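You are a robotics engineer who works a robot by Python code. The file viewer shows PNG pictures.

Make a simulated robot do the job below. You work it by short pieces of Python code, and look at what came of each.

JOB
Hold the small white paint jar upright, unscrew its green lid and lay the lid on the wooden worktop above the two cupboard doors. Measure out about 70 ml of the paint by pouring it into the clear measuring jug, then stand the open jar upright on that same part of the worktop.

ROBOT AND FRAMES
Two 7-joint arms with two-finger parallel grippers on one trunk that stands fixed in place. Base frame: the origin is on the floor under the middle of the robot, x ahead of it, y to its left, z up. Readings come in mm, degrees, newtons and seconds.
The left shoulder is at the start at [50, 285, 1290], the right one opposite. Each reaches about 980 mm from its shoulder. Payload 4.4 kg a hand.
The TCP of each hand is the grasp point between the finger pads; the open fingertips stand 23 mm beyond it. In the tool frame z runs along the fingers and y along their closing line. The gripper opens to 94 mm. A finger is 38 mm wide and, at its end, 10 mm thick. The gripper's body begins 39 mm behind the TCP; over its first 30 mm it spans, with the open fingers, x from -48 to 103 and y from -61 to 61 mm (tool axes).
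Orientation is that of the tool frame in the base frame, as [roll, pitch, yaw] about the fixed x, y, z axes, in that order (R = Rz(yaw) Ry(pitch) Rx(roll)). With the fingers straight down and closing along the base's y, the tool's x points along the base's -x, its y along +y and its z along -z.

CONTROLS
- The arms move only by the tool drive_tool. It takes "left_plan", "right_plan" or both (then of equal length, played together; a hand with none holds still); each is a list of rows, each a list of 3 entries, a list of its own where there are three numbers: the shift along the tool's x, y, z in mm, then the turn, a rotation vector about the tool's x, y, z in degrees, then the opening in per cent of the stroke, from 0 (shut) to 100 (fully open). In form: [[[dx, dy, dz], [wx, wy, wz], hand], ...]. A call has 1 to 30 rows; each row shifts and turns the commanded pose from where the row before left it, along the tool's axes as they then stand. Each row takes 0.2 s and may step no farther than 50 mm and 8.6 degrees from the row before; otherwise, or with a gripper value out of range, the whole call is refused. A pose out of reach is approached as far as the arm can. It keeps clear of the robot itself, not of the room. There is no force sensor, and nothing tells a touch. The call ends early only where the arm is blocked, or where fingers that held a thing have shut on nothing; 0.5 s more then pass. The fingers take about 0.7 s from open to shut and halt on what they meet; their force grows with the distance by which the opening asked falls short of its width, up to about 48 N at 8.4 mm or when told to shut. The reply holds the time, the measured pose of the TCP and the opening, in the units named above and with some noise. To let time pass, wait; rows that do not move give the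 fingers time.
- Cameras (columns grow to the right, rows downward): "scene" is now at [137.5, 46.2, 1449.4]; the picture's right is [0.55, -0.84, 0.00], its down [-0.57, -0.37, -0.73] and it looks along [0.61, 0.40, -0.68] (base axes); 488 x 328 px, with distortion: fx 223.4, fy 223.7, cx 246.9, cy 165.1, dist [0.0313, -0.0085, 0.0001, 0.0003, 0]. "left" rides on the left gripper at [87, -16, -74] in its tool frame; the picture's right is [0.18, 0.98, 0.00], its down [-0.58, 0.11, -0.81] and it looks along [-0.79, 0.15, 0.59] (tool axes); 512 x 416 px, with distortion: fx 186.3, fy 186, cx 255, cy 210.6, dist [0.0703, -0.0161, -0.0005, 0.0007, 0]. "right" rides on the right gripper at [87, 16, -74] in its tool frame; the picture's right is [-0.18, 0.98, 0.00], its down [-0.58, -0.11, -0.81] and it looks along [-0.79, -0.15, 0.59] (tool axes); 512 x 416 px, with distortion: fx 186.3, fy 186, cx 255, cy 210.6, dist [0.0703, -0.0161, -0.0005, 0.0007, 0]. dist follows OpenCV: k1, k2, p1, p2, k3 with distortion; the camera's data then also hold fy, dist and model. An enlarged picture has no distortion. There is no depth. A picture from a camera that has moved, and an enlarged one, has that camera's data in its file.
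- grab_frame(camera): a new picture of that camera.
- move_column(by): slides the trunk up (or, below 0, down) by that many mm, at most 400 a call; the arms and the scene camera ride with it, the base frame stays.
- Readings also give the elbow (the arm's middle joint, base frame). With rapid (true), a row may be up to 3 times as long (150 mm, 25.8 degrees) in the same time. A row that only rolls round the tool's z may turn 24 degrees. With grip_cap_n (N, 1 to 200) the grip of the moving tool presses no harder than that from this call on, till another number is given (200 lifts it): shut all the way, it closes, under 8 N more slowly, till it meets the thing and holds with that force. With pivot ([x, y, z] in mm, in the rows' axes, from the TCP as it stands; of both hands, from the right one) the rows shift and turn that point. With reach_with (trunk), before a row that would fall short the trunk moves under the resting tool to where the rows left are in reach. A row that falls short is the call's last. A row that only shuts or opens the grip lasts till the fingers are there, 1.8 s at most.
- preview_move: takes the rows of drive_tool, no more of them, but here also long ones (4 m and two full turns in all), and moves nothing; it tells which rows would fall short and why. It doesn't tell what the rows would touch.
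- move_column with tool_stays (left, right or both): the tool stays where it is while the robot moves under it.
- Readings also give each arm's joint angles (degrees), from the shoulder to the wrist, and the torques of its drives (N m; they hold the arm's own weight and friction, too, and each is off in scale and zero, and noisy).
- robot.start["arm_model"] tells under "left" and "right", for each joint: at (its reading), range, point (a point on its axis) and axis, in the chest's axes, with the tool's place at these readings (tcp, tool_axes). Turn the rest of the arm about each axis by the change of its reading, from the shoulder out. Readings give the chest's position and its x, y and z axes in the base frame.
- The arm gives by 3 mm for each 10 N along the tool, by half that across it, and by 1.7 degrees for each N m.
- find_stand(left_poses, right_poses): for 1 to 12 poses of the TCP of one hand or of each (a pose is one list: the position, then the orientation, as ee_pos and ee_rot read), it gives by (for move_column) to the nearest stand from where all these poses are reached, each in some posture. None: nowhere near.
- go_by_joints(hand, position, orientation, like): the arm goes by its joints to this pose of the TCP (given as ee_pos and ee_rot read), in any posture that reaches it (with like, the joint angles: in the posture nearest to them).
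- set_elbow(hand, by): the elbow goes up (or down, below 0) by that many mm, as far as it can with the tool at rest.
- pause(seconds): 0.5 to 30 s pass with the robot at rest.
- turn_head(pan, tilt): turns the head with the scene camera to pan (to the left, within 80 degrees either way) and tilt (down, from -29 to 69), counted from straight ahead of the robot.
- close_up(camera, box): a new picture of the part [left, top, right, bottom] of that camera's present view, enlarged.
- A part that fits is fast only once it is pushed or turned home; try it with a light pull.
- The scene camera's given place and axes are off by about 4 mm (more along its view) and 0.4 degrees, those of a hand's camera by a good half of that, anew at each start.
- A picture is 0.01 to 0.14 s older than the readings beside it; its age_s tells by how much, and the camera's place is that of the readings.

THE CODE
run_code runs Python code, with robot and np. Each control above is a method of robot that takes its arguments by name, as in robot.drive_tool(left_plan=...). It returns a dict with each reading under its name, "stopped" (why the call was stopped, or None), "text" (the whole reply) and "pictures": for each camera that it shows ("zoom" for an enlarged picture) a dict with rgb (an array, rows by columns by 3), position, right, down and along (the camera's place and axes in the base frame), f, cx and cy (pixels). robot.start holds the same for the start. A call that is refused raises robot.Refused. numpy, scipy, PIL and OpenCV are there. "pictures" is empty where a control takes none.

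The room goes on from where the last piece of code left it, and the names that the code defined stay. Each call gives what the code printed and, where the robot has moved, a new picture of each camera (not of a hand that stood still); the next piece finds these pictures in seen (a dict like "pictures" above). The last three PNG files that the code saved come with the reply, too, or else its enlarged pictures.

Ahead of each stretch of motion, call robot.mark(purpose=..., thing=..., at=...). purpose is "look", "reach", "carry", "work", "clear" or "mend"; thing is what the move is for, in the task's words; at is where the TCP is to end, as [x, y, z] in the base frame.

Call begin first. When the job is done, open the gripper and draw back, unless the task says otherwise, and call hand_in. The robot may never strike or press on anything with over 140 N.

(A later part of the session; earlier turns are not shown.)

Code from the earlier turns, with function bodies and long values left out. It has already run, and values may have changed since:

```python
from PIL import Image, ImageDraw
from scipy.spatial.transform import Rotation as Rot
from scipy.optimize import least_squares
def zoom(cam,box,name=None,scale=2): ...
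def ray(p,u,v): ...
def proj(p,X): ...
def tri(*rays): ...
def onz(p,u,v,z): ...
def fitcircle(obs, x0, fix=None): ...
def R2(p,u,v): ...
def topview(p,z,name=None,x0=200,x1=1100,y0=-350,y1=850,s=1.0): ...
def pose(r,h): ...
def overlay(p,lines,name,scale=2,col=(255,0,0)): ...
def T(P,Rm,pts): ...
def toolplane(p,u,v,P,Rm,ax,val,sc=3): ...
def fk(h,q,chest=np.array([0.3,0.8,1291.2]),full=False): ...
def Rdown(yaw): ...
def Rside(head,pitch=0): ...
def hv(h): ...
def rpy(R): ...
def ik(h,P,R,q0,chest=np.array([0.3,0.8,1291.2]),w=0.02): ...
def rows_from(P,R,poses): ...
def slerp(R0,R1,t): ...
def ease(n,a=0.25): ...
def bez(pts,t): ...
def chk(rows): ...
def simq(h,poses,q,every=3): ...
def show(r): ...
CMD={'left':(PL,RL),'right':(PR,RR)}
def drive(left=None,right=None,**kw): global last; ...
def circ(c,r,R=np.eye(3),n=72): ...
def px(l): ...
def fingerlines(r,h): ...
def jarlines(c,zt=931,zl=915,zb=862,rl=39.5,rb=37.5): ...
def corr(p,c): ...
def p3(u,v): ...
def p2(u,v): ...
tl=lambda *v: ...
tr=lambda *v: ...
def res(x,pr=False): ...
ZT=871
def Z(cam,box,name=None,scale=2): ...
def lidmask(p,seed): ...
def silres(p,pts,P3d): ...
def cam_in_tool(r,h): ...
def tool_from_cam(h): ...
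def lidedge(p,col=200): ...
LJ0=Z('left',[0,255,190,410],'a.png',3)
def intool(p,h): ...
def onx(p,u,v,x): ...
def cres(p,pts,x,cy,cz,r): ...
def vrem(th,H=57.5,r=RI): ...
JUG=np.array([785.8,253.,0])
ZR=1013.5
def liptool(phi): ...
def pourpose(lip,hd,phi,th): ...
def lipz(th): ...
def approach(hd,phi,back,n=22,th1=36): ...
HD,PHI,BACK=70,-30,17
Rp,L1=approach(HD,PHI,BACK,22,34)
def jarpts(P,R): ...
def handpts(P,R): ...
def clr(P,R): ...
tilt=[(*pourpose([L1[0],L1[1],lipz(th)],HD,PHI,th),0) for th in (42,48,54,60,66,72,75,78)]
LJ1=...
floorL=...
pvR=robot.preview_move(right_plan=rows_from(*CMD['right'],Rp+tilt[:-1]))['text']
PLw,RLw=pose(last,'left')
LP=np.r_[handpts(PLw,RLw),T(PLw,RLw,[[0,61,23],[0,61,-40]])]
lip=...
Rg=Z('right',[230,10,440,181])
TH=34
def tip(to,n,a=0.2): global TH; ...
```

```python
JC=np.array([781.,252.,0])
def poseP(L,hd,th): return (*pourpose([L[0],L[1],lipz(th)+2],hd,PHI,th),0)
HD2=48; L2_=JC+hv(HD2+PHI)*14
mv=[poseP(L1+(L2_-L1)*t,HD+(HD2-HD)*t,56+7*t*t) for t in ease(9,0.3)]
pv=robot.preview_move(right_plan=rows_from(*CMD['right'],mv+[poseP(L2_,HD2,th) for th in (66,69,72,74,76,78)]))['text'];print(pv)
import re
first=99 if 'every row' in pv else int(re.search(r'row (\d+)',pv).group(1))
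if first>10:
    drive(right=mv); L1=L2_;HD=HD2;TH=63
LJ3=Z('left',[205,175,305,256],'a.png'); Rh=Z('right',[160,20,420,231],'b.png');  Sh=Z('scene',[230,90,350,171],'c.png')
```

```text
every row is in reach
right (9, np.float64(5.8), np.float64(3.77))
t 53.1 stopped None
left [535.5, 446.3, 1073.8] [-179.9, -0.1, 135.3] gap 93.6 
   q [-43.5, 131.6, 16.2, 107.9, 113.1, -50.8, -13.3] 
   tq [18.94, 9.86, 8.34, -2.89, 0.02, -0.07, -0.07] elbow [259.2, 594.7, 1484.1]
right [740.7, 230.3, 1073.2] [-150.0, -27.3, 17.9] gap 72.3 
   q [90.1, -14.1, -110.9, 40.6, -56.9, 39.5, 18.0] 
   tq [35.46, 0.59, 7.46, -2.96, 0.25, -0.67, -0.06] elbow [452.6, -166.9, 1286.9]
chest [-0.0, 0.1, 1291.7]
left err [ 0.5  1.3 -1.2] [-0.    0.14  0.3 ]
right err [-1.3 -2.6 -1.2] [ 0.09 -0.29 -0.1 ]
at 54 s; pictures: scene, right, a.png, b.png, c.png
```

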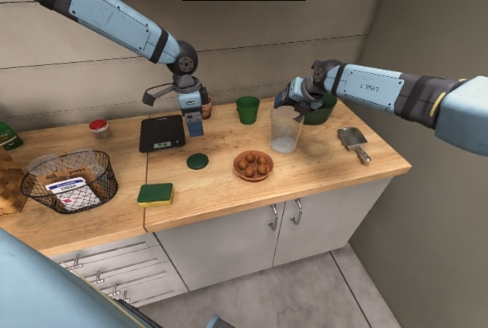

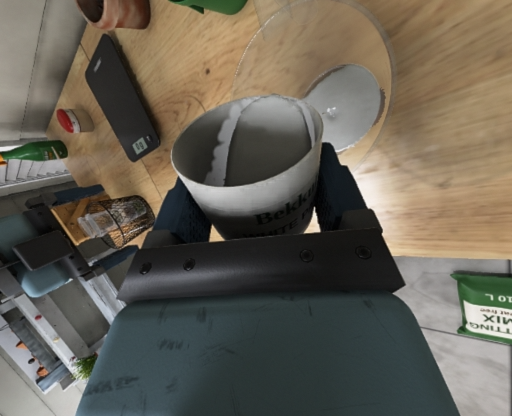

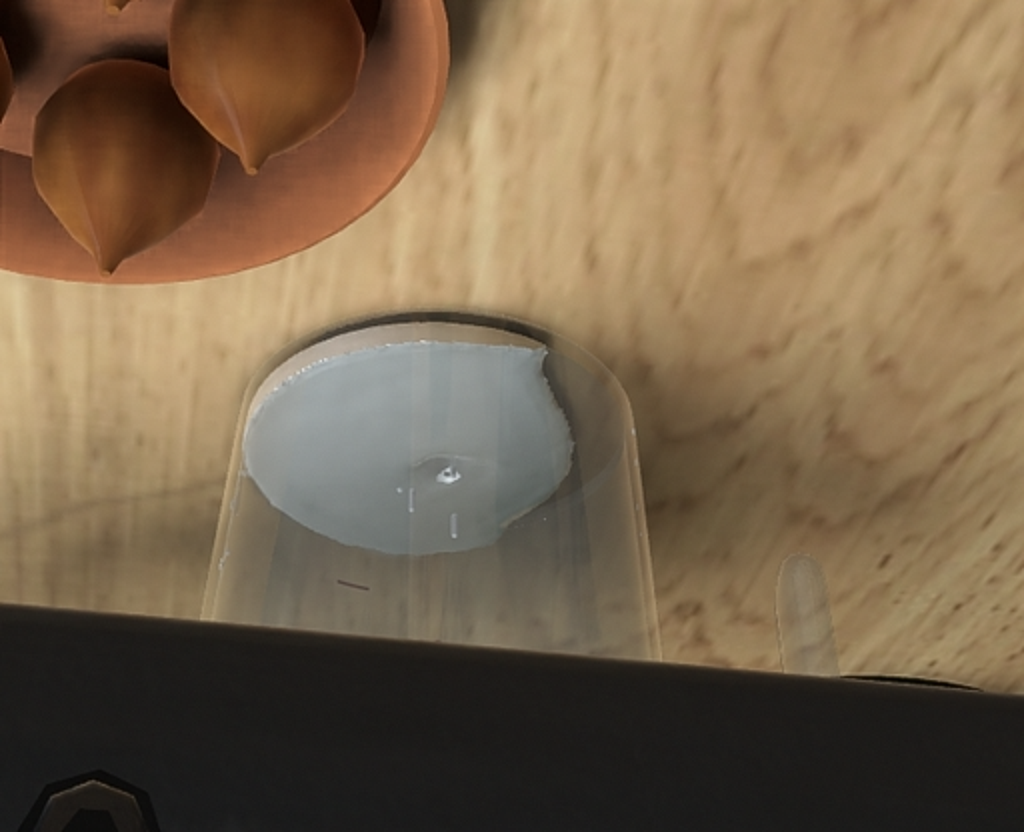

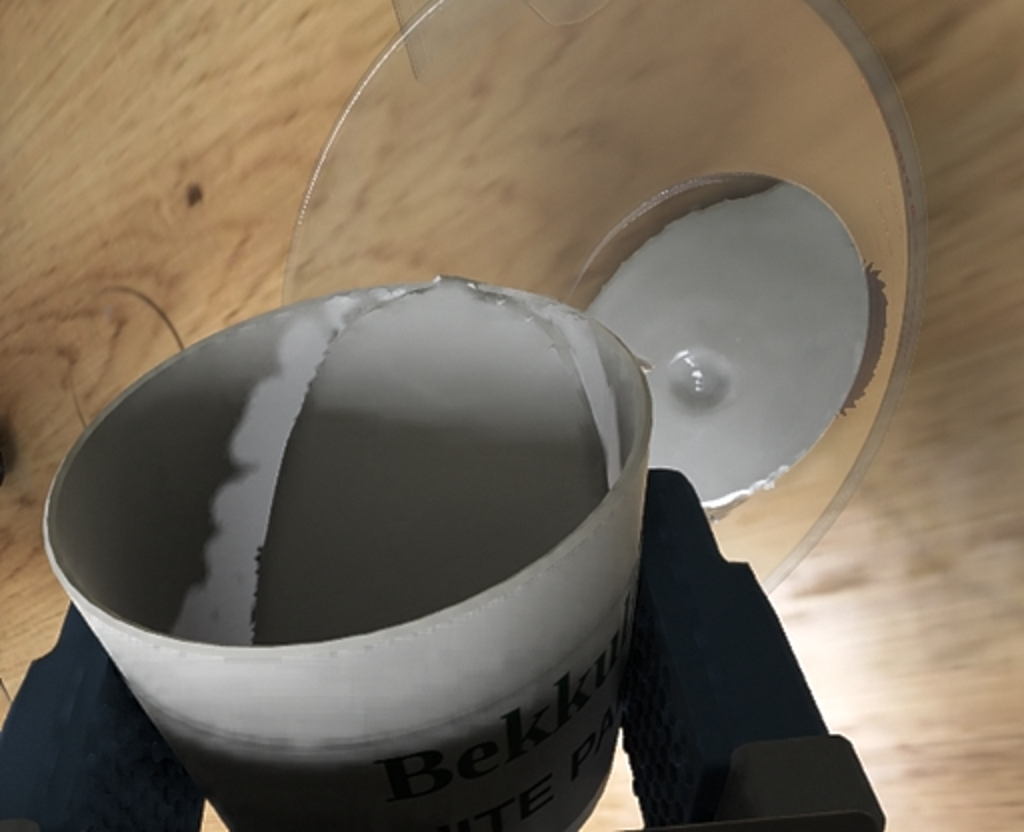

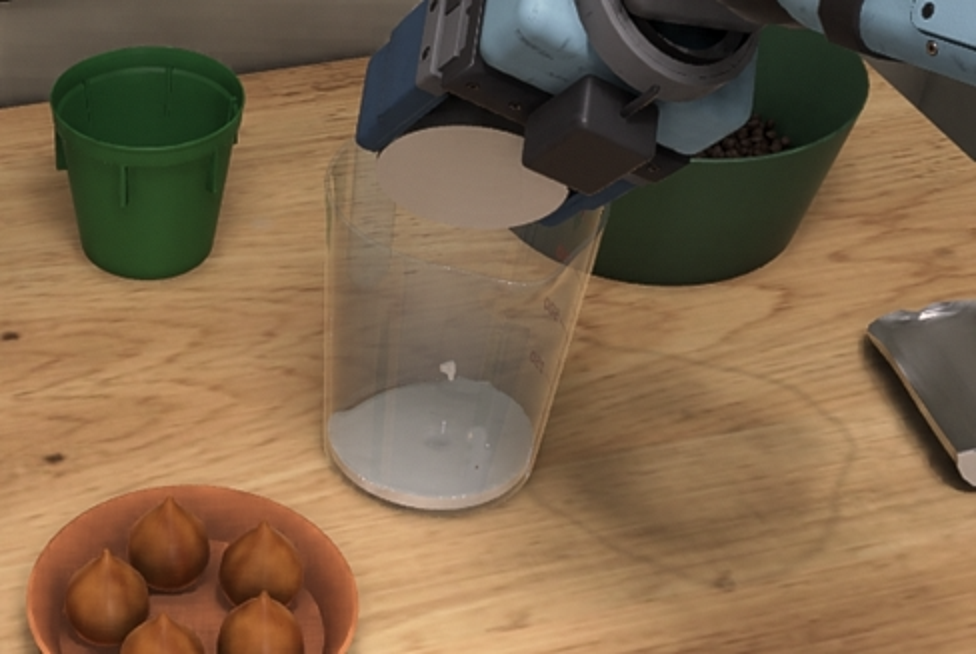

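```python
tip(67,5,0.3)
robot.pause(seconds=3)
LJ4=Z('left',[205,175,305,256],'a.png'); Rh=Z('right',[160,20,420,231],'b.png');  SJ4=Z('scene',[255,118,315,158],'c.png')
JCL=np.array([779.45,251.6]); ZF=874.
def rin(z): return 47.7+(z-ZF)*0.069
def wallz(p,u,v,far=True,dr=0):
    zs=np.arange(868,915,0.02); o,d=ray(p,u,v); X=o+np.outer((zs-o[2])/d[2],d); e=np.hypot(*(X[:,:2]-JCL).T)-rin(zs)-dr
    sgn=(X[:,:2]-JCL)@d[:2]>0; e=np.where(sgn==far,np.abs(e),1e3); return zs[np.argmin(e)]
def vol(z): 
    h=z-ZF; a_,b_=rin(ZF),rin(z); return np.pi*h*(a_*a_+a_*b_+b_*b_)/3000
zt=wallz(LJ1,*p2(352,586),dr=1.5); print('tick',zt,vol(zt))
print('prev',wallz(LJ1,*p2(420,554)),wallz(LJ1,*p2(420,342),False),wallz(LJ1,*p2(420,322),False))
```

```text
right (5, np.float64(0.5), np.float64(1.09))
t 59.1 stopped None
left [535.3, 446.6, 1073.7] [-179.8, -0.1, 135.3] gap 93.6 
   q [-43.5, 131.6, 16.2, 107.9, 113.1, -50.8, -13.3] 
   tq [19.02, 10.36, 8.72, -4.01, 0.1, -0.01, -0.07] elbow [259.2, 594.7, 1484.1]
right [743.3, 232.2, 1074.9] [-149.9, -23.2, 18.0] gap 72.2 
   q [89.0, -16.1, -109.2, 35.4, -54.8, 45.3, 15.8] 
   tq [35.3, 0.95, 7.18, -3.23, 0.3, -0.55, 0.0] elbow [446.6, -149.5, 1276.8]
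chest [-0.3, 0.4, 1291.7]
left err [ 0.3  1.6 -1.3] [-0.07  0.21  0.3 ]
right err [-0.3 -1.3  0.4] [ 0.15 -0.16  0.04]
tick 892.0799999999781 132.64590758669743
prev 880.099999999989 879.8599999999892 873.6599999999949
at 64 s; pictures: scene, right, a.png, b.png, c.png
```

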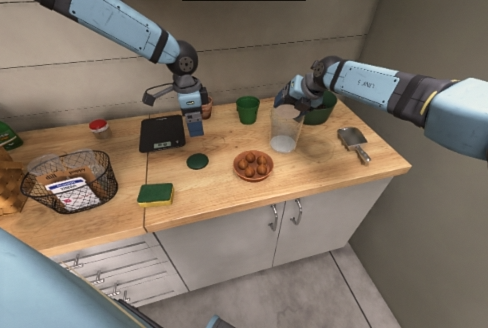

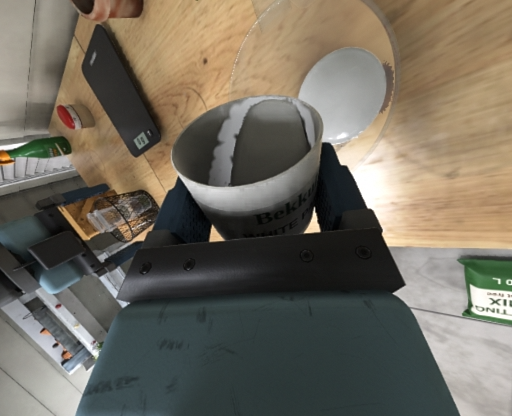

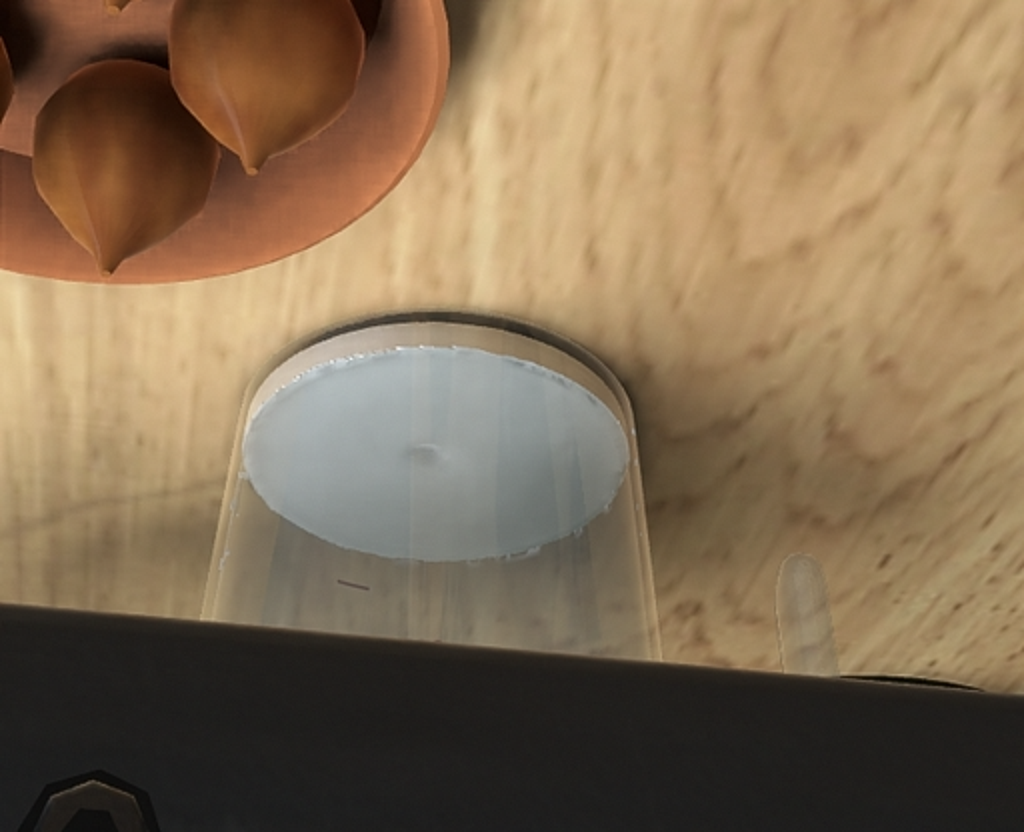

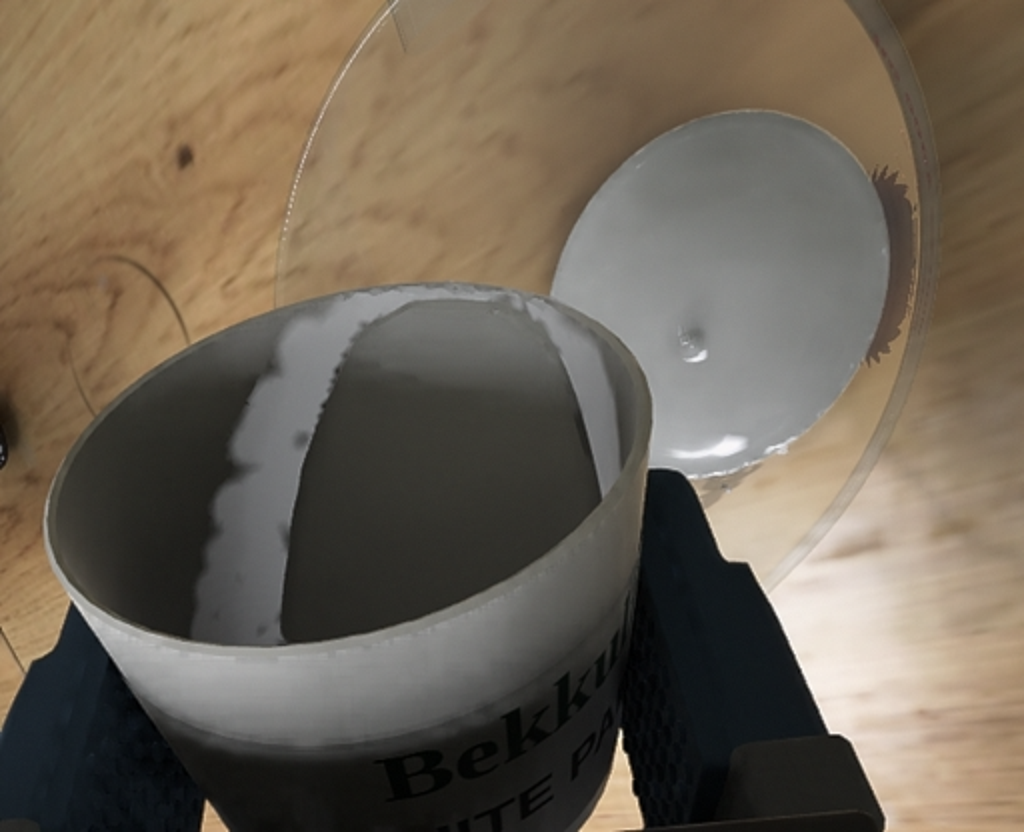

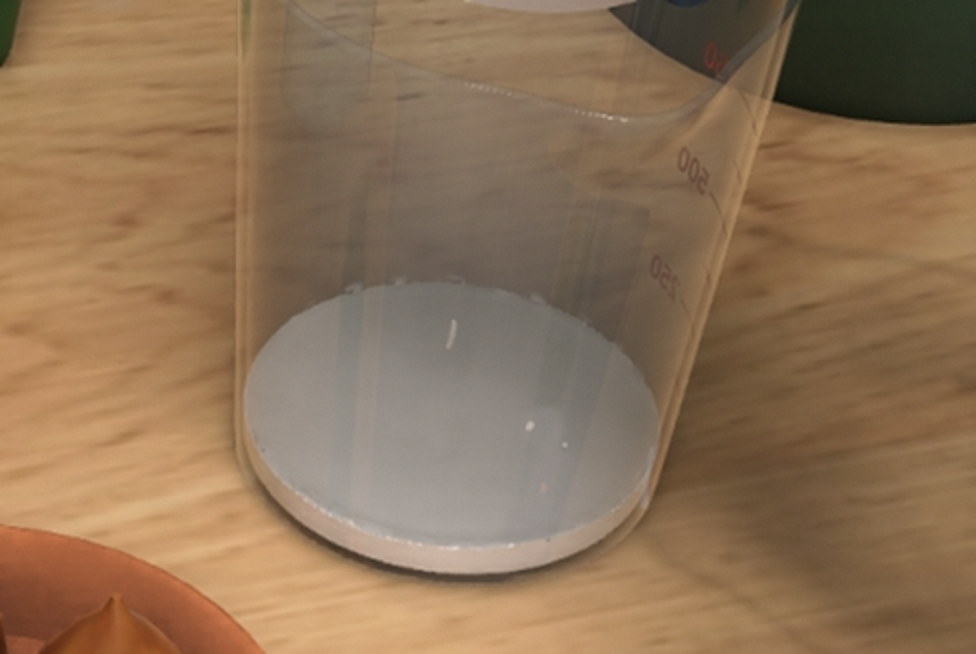

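```python
def edges(p,cols=range(185,260,5)):
    im=p['rgb'].astype(float); out=[]
    for c in cols:
        pr=im[:,c-1:c+2].mean(1); lum=pr.sum(1); br=pr[:,2]-pr[:,0]
        def pk(g,lo,hi):
            i=lo+np.argmax(g[lo:hi]); w=np.clip(g[i-1:i+2],0,None); return float((w*np.arange(i-1,i+2)).sum()/w.sum())+0.5
        e0=pk(np.diff(lum),157,172); e1=pk(np.diff(br),int(e0)+6,int(e0)+25); e2=pk(-np.diff(br),268,292)
        out.append((wallz(LJ1,c,e0,False),wallz(LJ1,c,e1,False),wallz(LJ1,c,e2)))
    m=np.median(out,0); h=m[1]-m[0]
    print('floor,near,far',np.round(m,2),'depth',round(h,2),'ml near/far',round(vol(ZF+h),1),round(vol(m[2]),1),'by mark',round(vol(ZF+h)*125/vol(zt),1),round(vol(m[2])*125/vol(zt),1))
tip(73,7,0.3)
robot.pause(seconds=4)
LJ5=Z('left',[205,175,305,256],'a.png'); Rh=Z('right',[160,20,420,231],'b.png');  SJ5=Z('scene',[255,118,315,158],'c.png')
edges(LJ4);edges(LJ5)
# marks seen earlier
tk=[(482,287),(450,380),(375,469),(345,564),(262,657),(233,756),(145,857),(115,959)]
zs_=[]
for u,v in tk:
    o_,d_=ray(LJ0,*p3(u,v)); tt=np.arange(380,560,0.05); X=o_+np.outer(tt,d_); e=np.hypot(*(X[:,:2]-[781,252]).T)-rin(X[:,2])-1.5
    e=np.where((X[:,:2]-[781,252])@d_[:2]>0,abs(e),99); zs_.append(X[np.argmin(e),2])
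print(np.round(zs_,1),np.round([vol(z) for z in zs_]))
```

```text
right (7, np.float64(0.7), np.float64(1.22))
t 68.7 stopped None
left [535.3, 446.6, 1073.8] [-179.8, -0.1, 135.3] gap 93.6 
   q [-43.5, 131.6, 16.2, 107.9, 113.1, -50.9, -13.3] 
   tq [19.32, 10.45, 8.43, -2.52, -0.01, 0.08, -0.08] elbow [259.2, 594.7, 1484.1]
right [746.3, 232.3, 1073.4] [-150.3, -16.9, 18.1] gap 72.2 
   q [87.3, -20.4, -107.4, 25.1, -52.2, 54.8, 12.8] 
   tq [35.37, 0.18, 5.12, -2.93, 0.33, -0.34, 0.08] elbow [437.7, -118.9, 1267.5]
chest [-0.2, 0.4, 1291.7]
left err [ 0.3  1.6 -1.2] [-0.07  0.21  0.3 ]
right err [-0.3 -2.1 -0.8] [-0.3   0.01  0.01]
floor,near,far [873.6  881.18 881.72] depth 7.58 ml near/far 54.8 55.8 by mark 51.6 52.6
floor,near,far [873.62 882.48 883.36] depth 8.86 ml near/far 64.1 67.8 by mark 60.4 63.9
[891.6 907.5 922.9 937.5 951.6 965.4 978.8 991.7] [129. 251. 375. 497. 619. 744. 868. 993.]
at 74 s; pictures: scene, right, a.png, b.png, c.png
```

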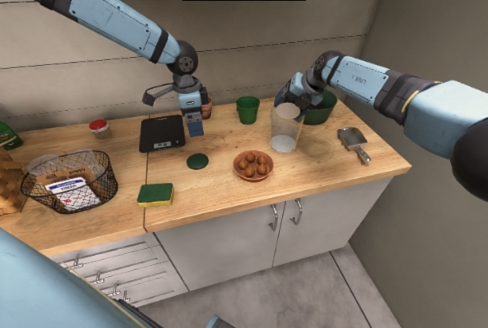

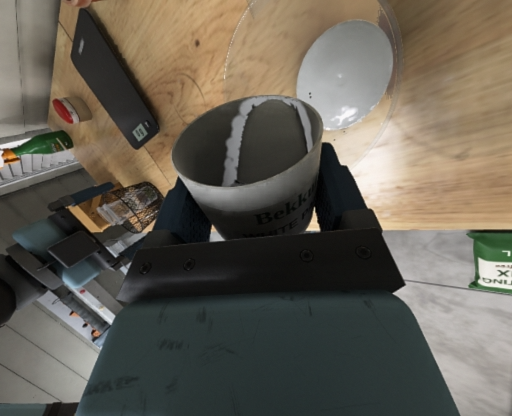

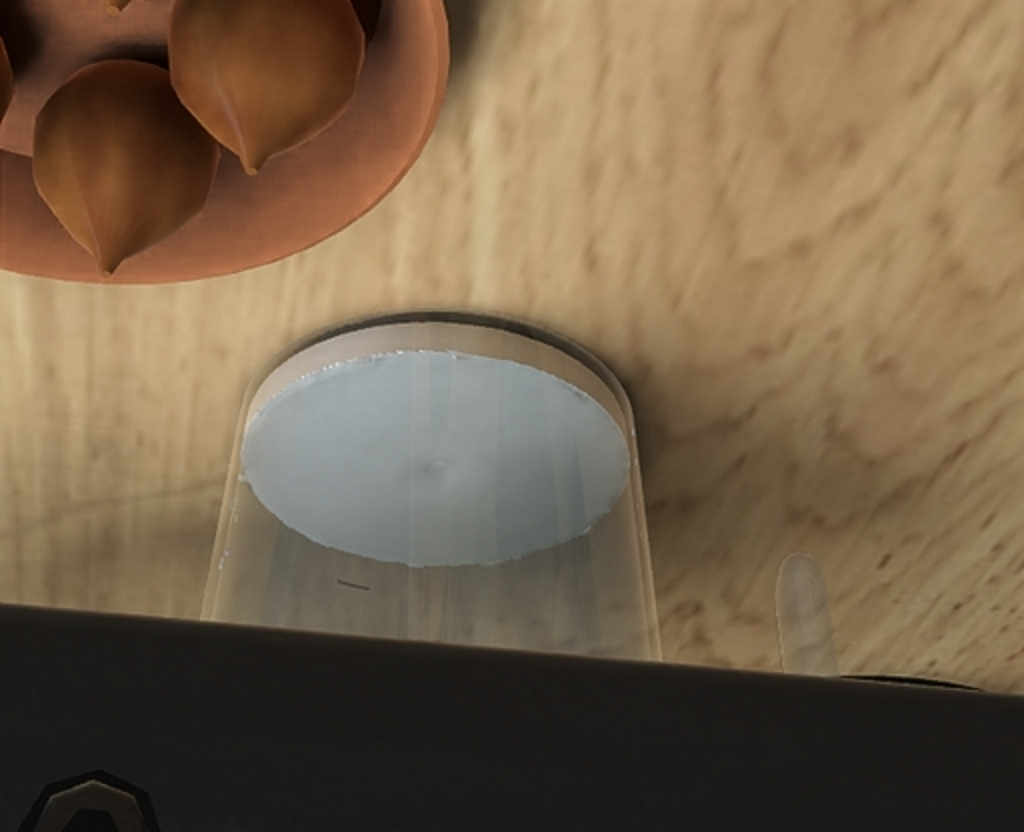

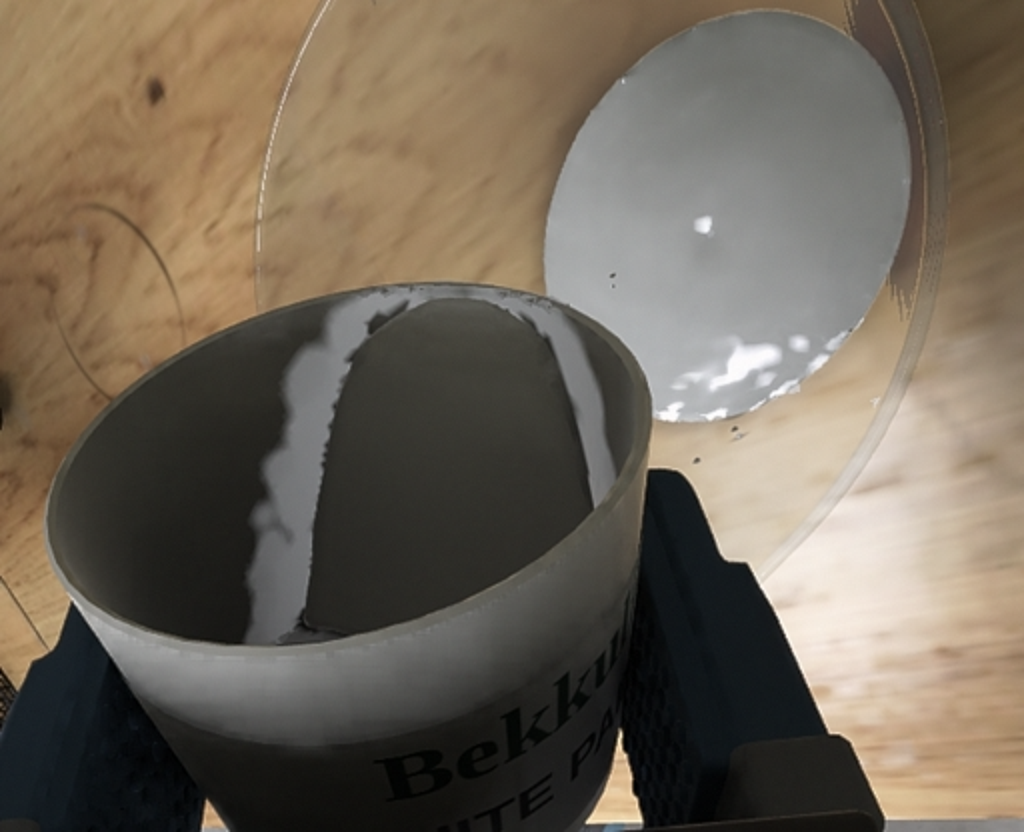

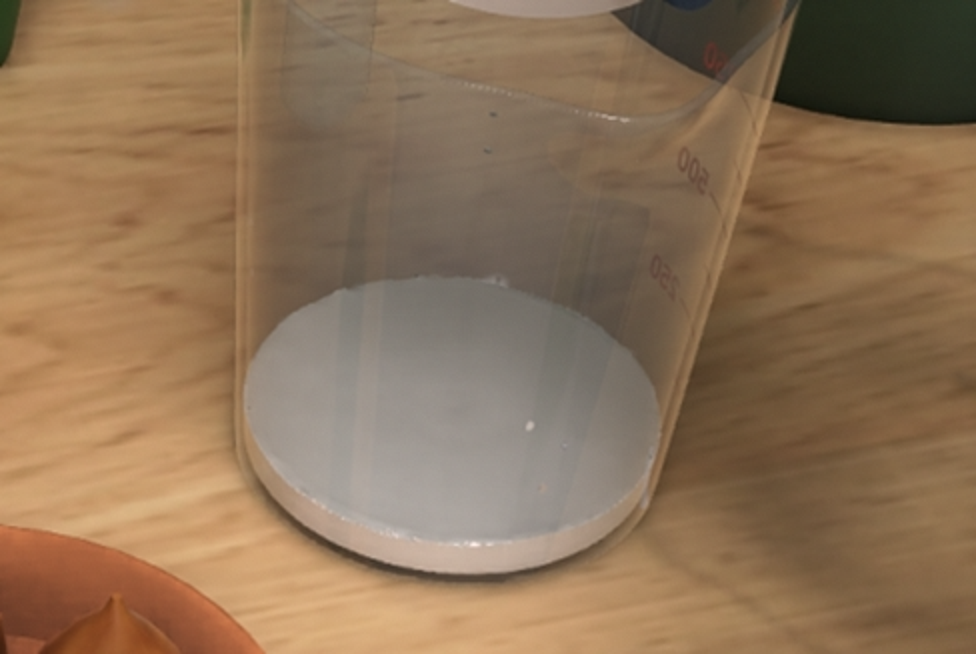

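```python
Rt=intool(Rh,'right'); CY,CZ,XR,RI=-2.0,11.3,40.7,34.77
def oncyl(p,u,v):
    o,d=ray(p,u,v); oo=o[1:]-[CY,CZ]; dd=d[1:]; A_=dd@dd;B_=oo@dd;C_=oo@oo-RI**2; return o+d*(-B_+np.sqrt(B_*B_-A_*C_))/A_
Pn,Rn=pose(last,'right'); up=Rn.T@[0,0,1]
pts=np.array([oncyl(Rt,*p2(*uv)) for uv in [(345,375),(325,440),(318,500),(310,560),(304,622),(550,345),(575,420),(592,500)]])
t=np.linspace(0,2*np.pi,360); rim=np.c_[XR+0*t,CY+RI*np.cos(t),CZ+RI*np.sin(t)]
print(np.round(pts,1),np.round(pts@up-(rim@up).min(),1))
Hh=XR-pts[4,0]; lv=np.mean([np.mean(pts[:5]@up),np.mean(pts[5:]@up)])
yy,zz=np.meshgrid(np.linspace(-RI,RI,300),np.linspace(-RI,RI,300)); m=yy**2+zz**2<RI**2
xs=(lv-up[1]*(yy+CY)-up[2]*(zz+CZ))/up[0]; rem=np.clip(xs-(XR-Hh),0,Hh)[m].mean()*np.pi*RI**2/1000
V0=np.pi*RI**2*(Hh-31.5)/1000; print('H',Hh,'V0',V0,'rem',rem,'out',V0-rem)
LJ6=Z('left',[205,175,305,256],'a.png'); edges(LJ6)
```

```text
[[ 29.3  -3.9  46. ]
 [ 19.3  -9.6  45.2]
 [  8.6 -13.5  44.1]
 [ -3.  -18.   42.2]
 [-16.3 -22.6  39.3]
 [ 35.8  26.3  31.5]
 [ 27.   29.1  26.8]
 [ 16.7  31.1  21.9]] [2.  2.5 2.1 2.4 3.1 1.7 1.7 1.8]
H 56.958227840486245 V0 96.69130527364653 rem 22.826268994317864 out 73.86503627932868
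floor,near,far [873.66 883.22 884.12] depth 9.56 ml near/far 69.3 73.4 by mark 65.3 69.2
at 77 s; pictures: a.png
```

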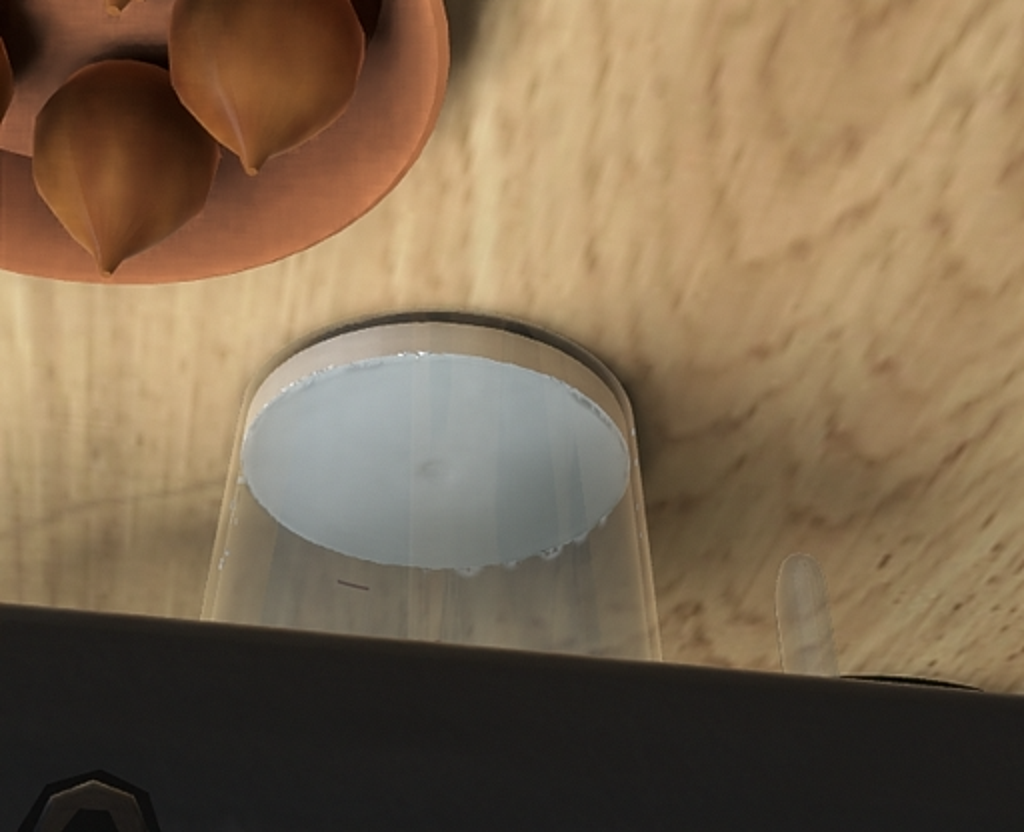

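```python
ps=[(*pourpose([L1[0],L1[1],lipz(th)+2+8*(73-th)/48],HD,PHI,th),0) for th in 73-48*ease(8,0.2)]
cl=[clr(p,r) for p,r,g in ps]; print(cl)
if min(cl)>8: drive(right=ps); TH=25
else: tip(45,5)
robot.pause(seconds=3)
LJ7=Z('left',[205,175,305,256],'a.png'); edges(LJ7)
Ri=Z('right',[150,60,370,239],'b.png'); Si=Z('scene',[230,85,350,166],'c.png')
```

```text
[11.2, 12.3, 13.5, 14.7, 15.9, 17.1, 18.2, 18.6]
right (8, np.float64(3.4), np.float64(7.38))
t 82.4 stopped None
left [535.0, 446.8, 1075.4] [-179.8, 0.0, 135.3] gap 93.6 
   q [-43.3, 131.6, 16.2, 107.9, 113.2, -51.0, -13.4] 
   tq [18.97, 10.52, 8.5, -3.17, 0.01, 0.0, -0.1] elbow [258.6, 598.6, 1481.0]
right [739.4, 231.4, 1070.5] [-150.4, -64.9, 18.2] gap 72.1 
   q [103.4, -19.9, -146.9, 59.0, -32.0, -16.9, 9.3] 
   tq [32.79, 3.93, 4.82, -8.11, 0.01, -1.11, -0.07] elbow [436.0, -134.5, 1368.4]
chest [-0.7, -0.1, 1291.8]
left err [0.  1.8 0.4] [-0.14  0.14  0.3 ]
right err [-0.8 -1.   0.9] [-0.19  0.04 -0.16]
floor,near,far [873.24 884.16 885.02] depth 10.92 ml near/far 79.3 80.0 by mark 74.7 75.4
at 85 s; pictures: scene, right, a.png, b.png, c.png
```

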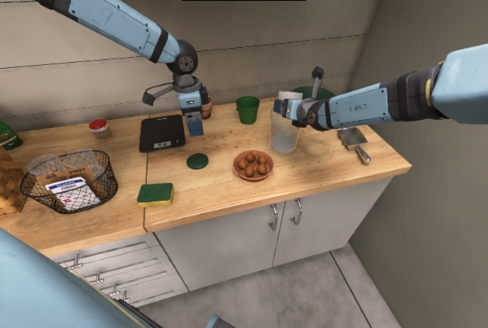

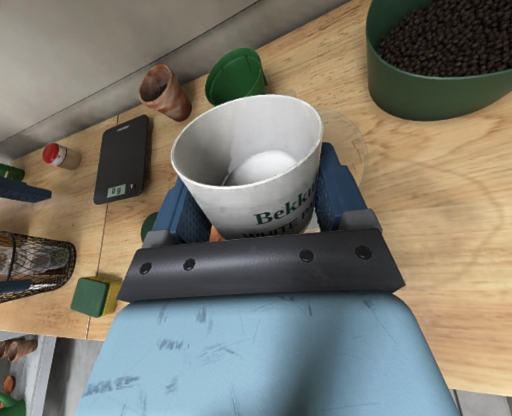

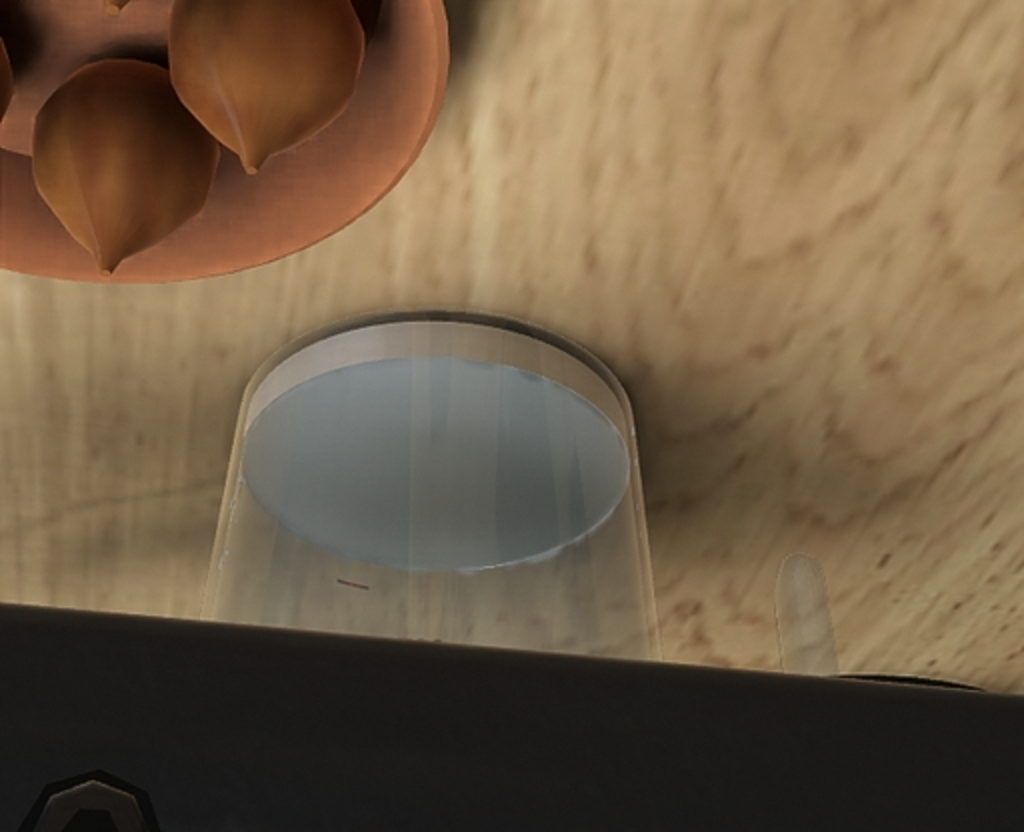

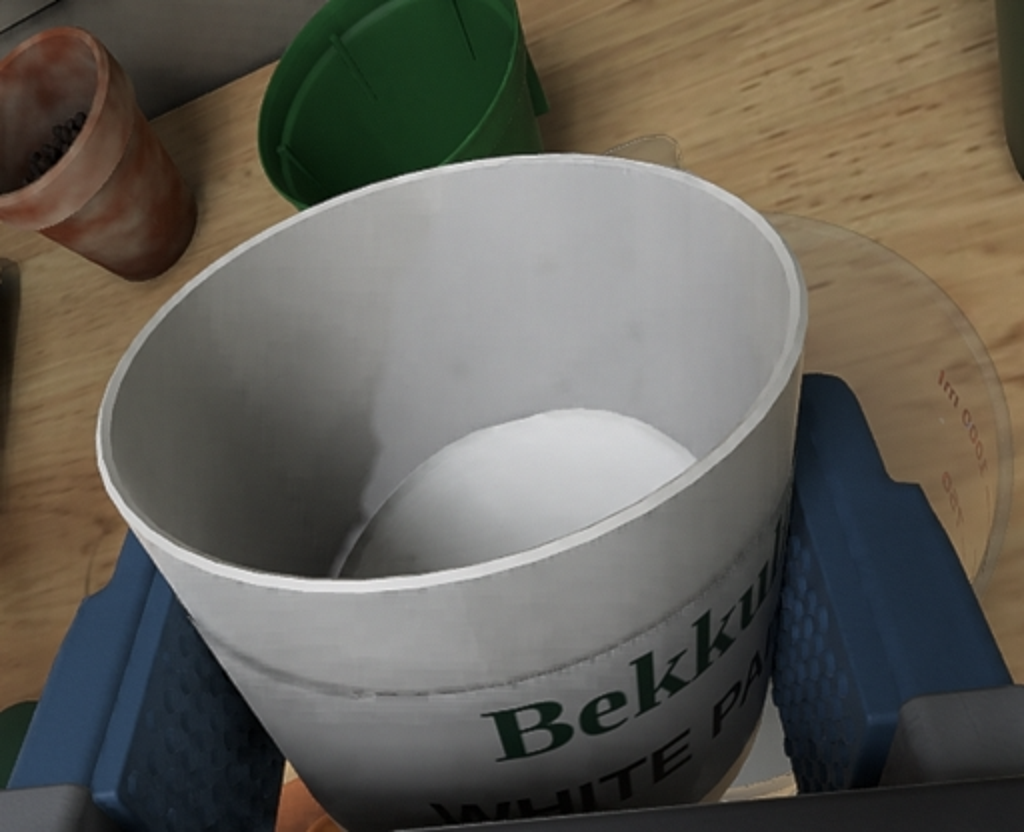

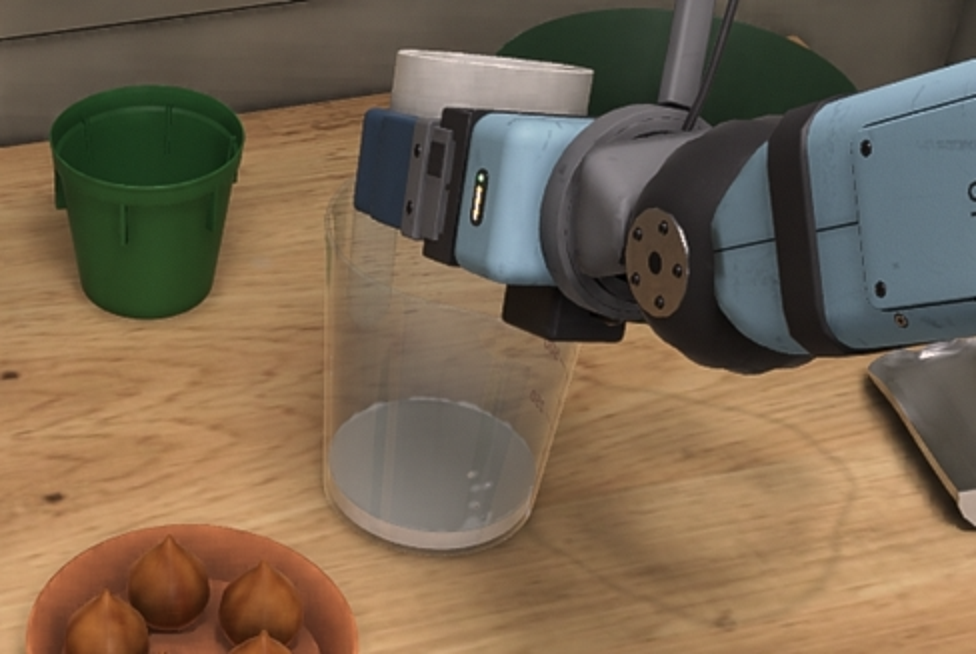

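```python
LJ8=Z('left',[206,183,292,253]); SJ8=Z('scene',[255,118,315,158],'c.png'); Rj=Z('right',[195,110,335,224],'b.png')
Image.fromarray(LJ8['rgb'][120:320,120:380]).resize((1300,1000),Image.BICUBIC).save('a.png')
Rt=intool(Ri,'right')
outer2=px([(97,445),(116,368),(181,290),(270,227),(400,176),(560,153),(680,170),(760,211),(807,300),(789,375),(728,456),(638,519),(520,566),(350,592),(230,578),(131,526)])
o=least_squares(lambda x:cres(Rt,outer2,x[0],x[1],x[2],36.5),[41,0,11]);print(o.x)
Pn,Rn=pose(last,'right'); up=Rn.T@[0,0,1]
pts=np.array([oncyl(Rt,*p2(*uv)) for uv in [(343,570),(370,520),(420,467),(480,430),(570,408),(640,421),(690,453)]])
print(np.round(pts,1),np.round(pts@up,1))
for Hh in (56,57,58):
    lv=np.mean(pts@up); xs=(lv-up[1]*(yy+CY)-up[2]*(zz+CZ))/up[0]; rem=np.clip(xs-(XR-Hh),0,Hh)[m].mean()*np.pi*RI**2/1000
    V0=np.pi*RI**2*(Hh-31.5)/1000; print('H',Hh,'V0',V0,'rem',rem,'out',V0-rem)
LJ7=Z('left',[205,175,305,256]); edges(LJ7)
```

```text
[40.67573606 -2.03309126 11.8388157 ]
[[-10.6 -30.5  31.3]
 [ -6.1 -25.   37.4]
 [ -1.6 -15.6  43.3]
 [  1.8  -4.9  46. ]
 [  4.7   9.9  44. ]
 [  4.8  20.1  38.2]
 [  3.2  26.5  31.3]] [-14.8 -14.1 -14.2 -14.3 -14.  -13.9 -14.1]
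H 56 V0 93.05191995481387 rem 21.279052366589813 out 71.77286758822406
H 57 V0 96.84995750398996 rem 23.801754452187975 out 73.04820305180198
H 58 V0 100.64799505316603 rem 26.466527126703635 out 74.18146792646239
floor,near,far [873.24 884.16 884.96] depth 10.92 ml near/far 79.3 79.6 by mark 74.7 75.0
at 85 s; pictures: c.png, b.png, a.png
```

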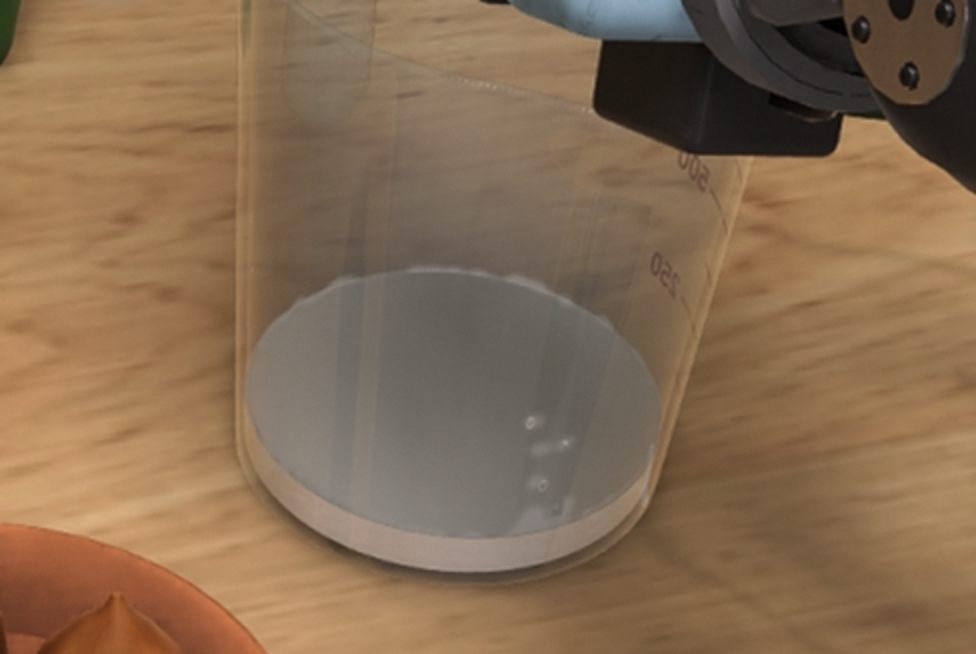

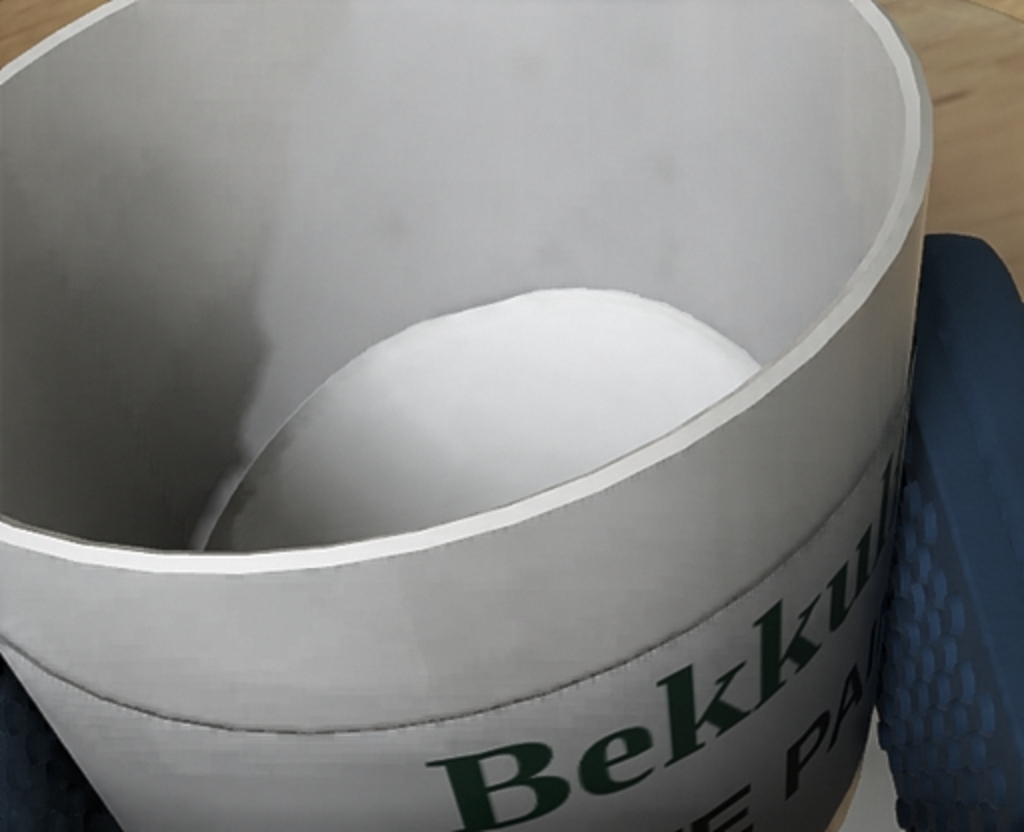

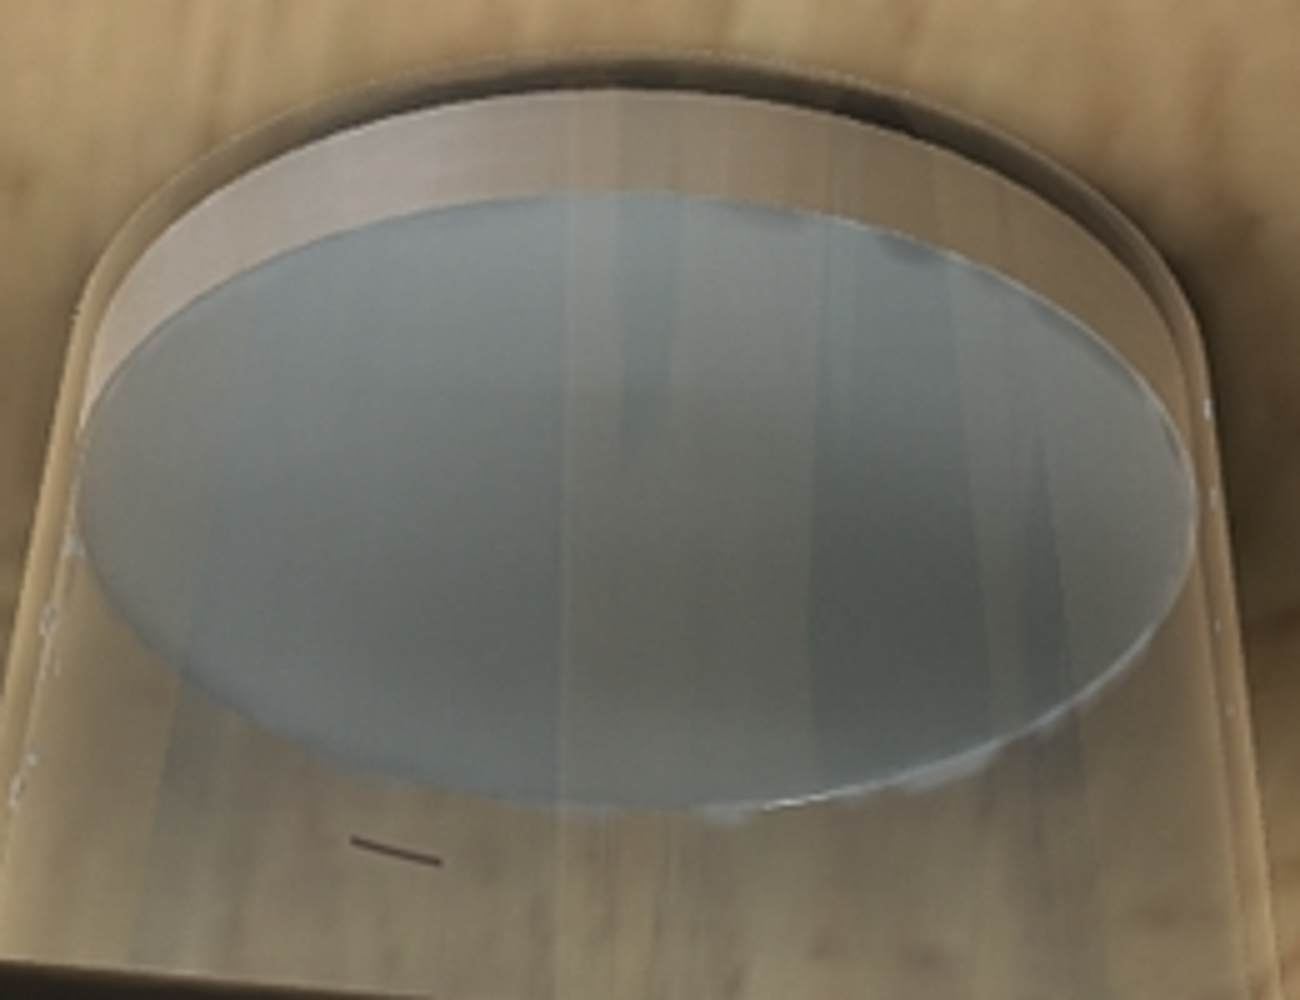

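```python
AXc=np.array([40.7,-0.5,11.5])
END=np.array([487.,362.]); HD3=52
P1,R1=CMD['right']; C0=P1+R1@AXc; C1=np.array([*END,931+40.7])
n=20; Rp=[]
for i,t in enumerate(ease(n,0.25)):
    u=np.clip(t/0.55,0,1); R=Rot.from_rotvec(hv(HD+PHI+90)*np.radians(25*(1-u))).as_matrix()@Rside(HD+(HD3-HD)*t)
    Rp.append((bez([C0,C0+[-110,-10,5],C1+[30,-50,70],C1],t)-R@AXc,R,0))
print([clr(p,r) for p,r,g in Rp])
def clrb(P,R):
    X=np.r_[jarpts(P,R),handpts(P,R)]; d=np.hypot(*(X[:,:2]-[620,292]).T)-70; return round(float(np.min(np.hypot(np.maximum(d,0),np.maximum(X[:,2]-926,0)))),1)
print([clrb(p,r) for p,r,g in Rp])
P0,R0=CMD['left']; PRE=C1+[0,0,62]
Lp=[(P0,R0,100)]*8+[(bez([P0,PRE+[15,25,45],PRE],t),Rdown(135+(HD3-135)*t),100) for t in ease(14,0.25)]
Rp+=[Rp[-1]]*2
def dense(P,R,h,g):
    sg=1 if h=='right' else -1
    def bx(a,b,c): return [[x,y,z] for x in np.linspace(*a,4) for y in np.linspace(*b,5) for z in np.linspace(*c,5)]
    return T(P,R,bx((-20,20),(g,g+14),(-60,23))+bx((-20,20),(-g-14,-g),(-60,23))+bx((-27,27),(-47,47),(-98,-39))+bx((-48,-27),(-18,18),(-82,-44))+bx((77,115),(sg*0,sg*33),(-101,-63))+bx((-40,40),(-40,40),(-200,-98)))
from scipy.spatial.distance import cdist
print([round(cdist(np.r_[dense(r[0],r[1],'right',36),jarpts(r[0],r[1])],dense(l[0],l[1],'left',47)).min()) for l,r in zip(Lp,Rp)])
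simq('right',Rp,last['right_joint angles'],4)
print(chk(rows_from(P0,R0,Lp)),chk(rows_from(P1,R1,Rp)))
print(robot.preview_move(left_plan=rows_from(P0,R0,Lp+[(C1+[0,0,5],Rdown(HD3),100)]*2+[(C1+[0,0,-36],Rdown(HD3),100)]),right_plan=rows_from(P1,R1,Rp+[Rp[-1],(Rp[-1][0]-hv(HD3)*70,Rp[-1][1],100),(Rp[-1][0]-hv(HD3)*100+[15,-70,15],Rp[-1][1],100)]))['text'])
```

```text
[18.7, 19.0, 19.1, 18.7, 17.0, 16.2, 24.7, 39.9, 57.2, 75.0, 93.3, 113.1, 131.7, 149.0, 164.6, 177.0, 185.4, 190.7, 193.6, 194.5]
[124.8, 122.7, 119.1, 113.7, 106.3, 97.4, 87.2, 76.2, 65.0, 53.6, 43.5, 39.6, 42.3, 32.5, 20.3, 12.5, 18.5, 24.3, 27.6, 28.6]
[201, 197, 189, 179, 164, 147, 132, 119, 109, 90, 74, 61, 54, 47, 45, 48, 51, 52, 49, 45, 42, 41]
0 [ 103.  -19. -146.   59.  -31.  -17.    7.] 0.0 elbow [ 436. -134. 1364.]
4 [ 105.  -20. -146.   70.  -22.  -32.   -5.] 0.0 elbow [ 432. -131. 1380.]
8 [ 101.  -22. -143.   78.  -19.  -52.  -20.] 0.0 elbow [ 431. -116. 1349.]
12 [  88.  -22. -136.   76.  -25.  -59.  -36.] 0.0 elbow [ 434. -114. 1265.]
16 [  74.  -22. -128.   70.  -33.  -55.  -47.] 0.0 elbow [ 415. -112. 1171.]
20 [  70.  -22. -126.   67.  -36.  -54.  -49.] 0.0 elbow [ 405. -112. 1146.]
21 [  70.  -22. -126.   67.  -36.  -54.  -49.] 0.0 elbow [ 405. -112. 1146.]
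(22, np.float64(11.5), np.float64(7.85)) (22, np.float64(24.2), np.float64(3.04))
every row is in reach
at 85 s; pictures: scene
```

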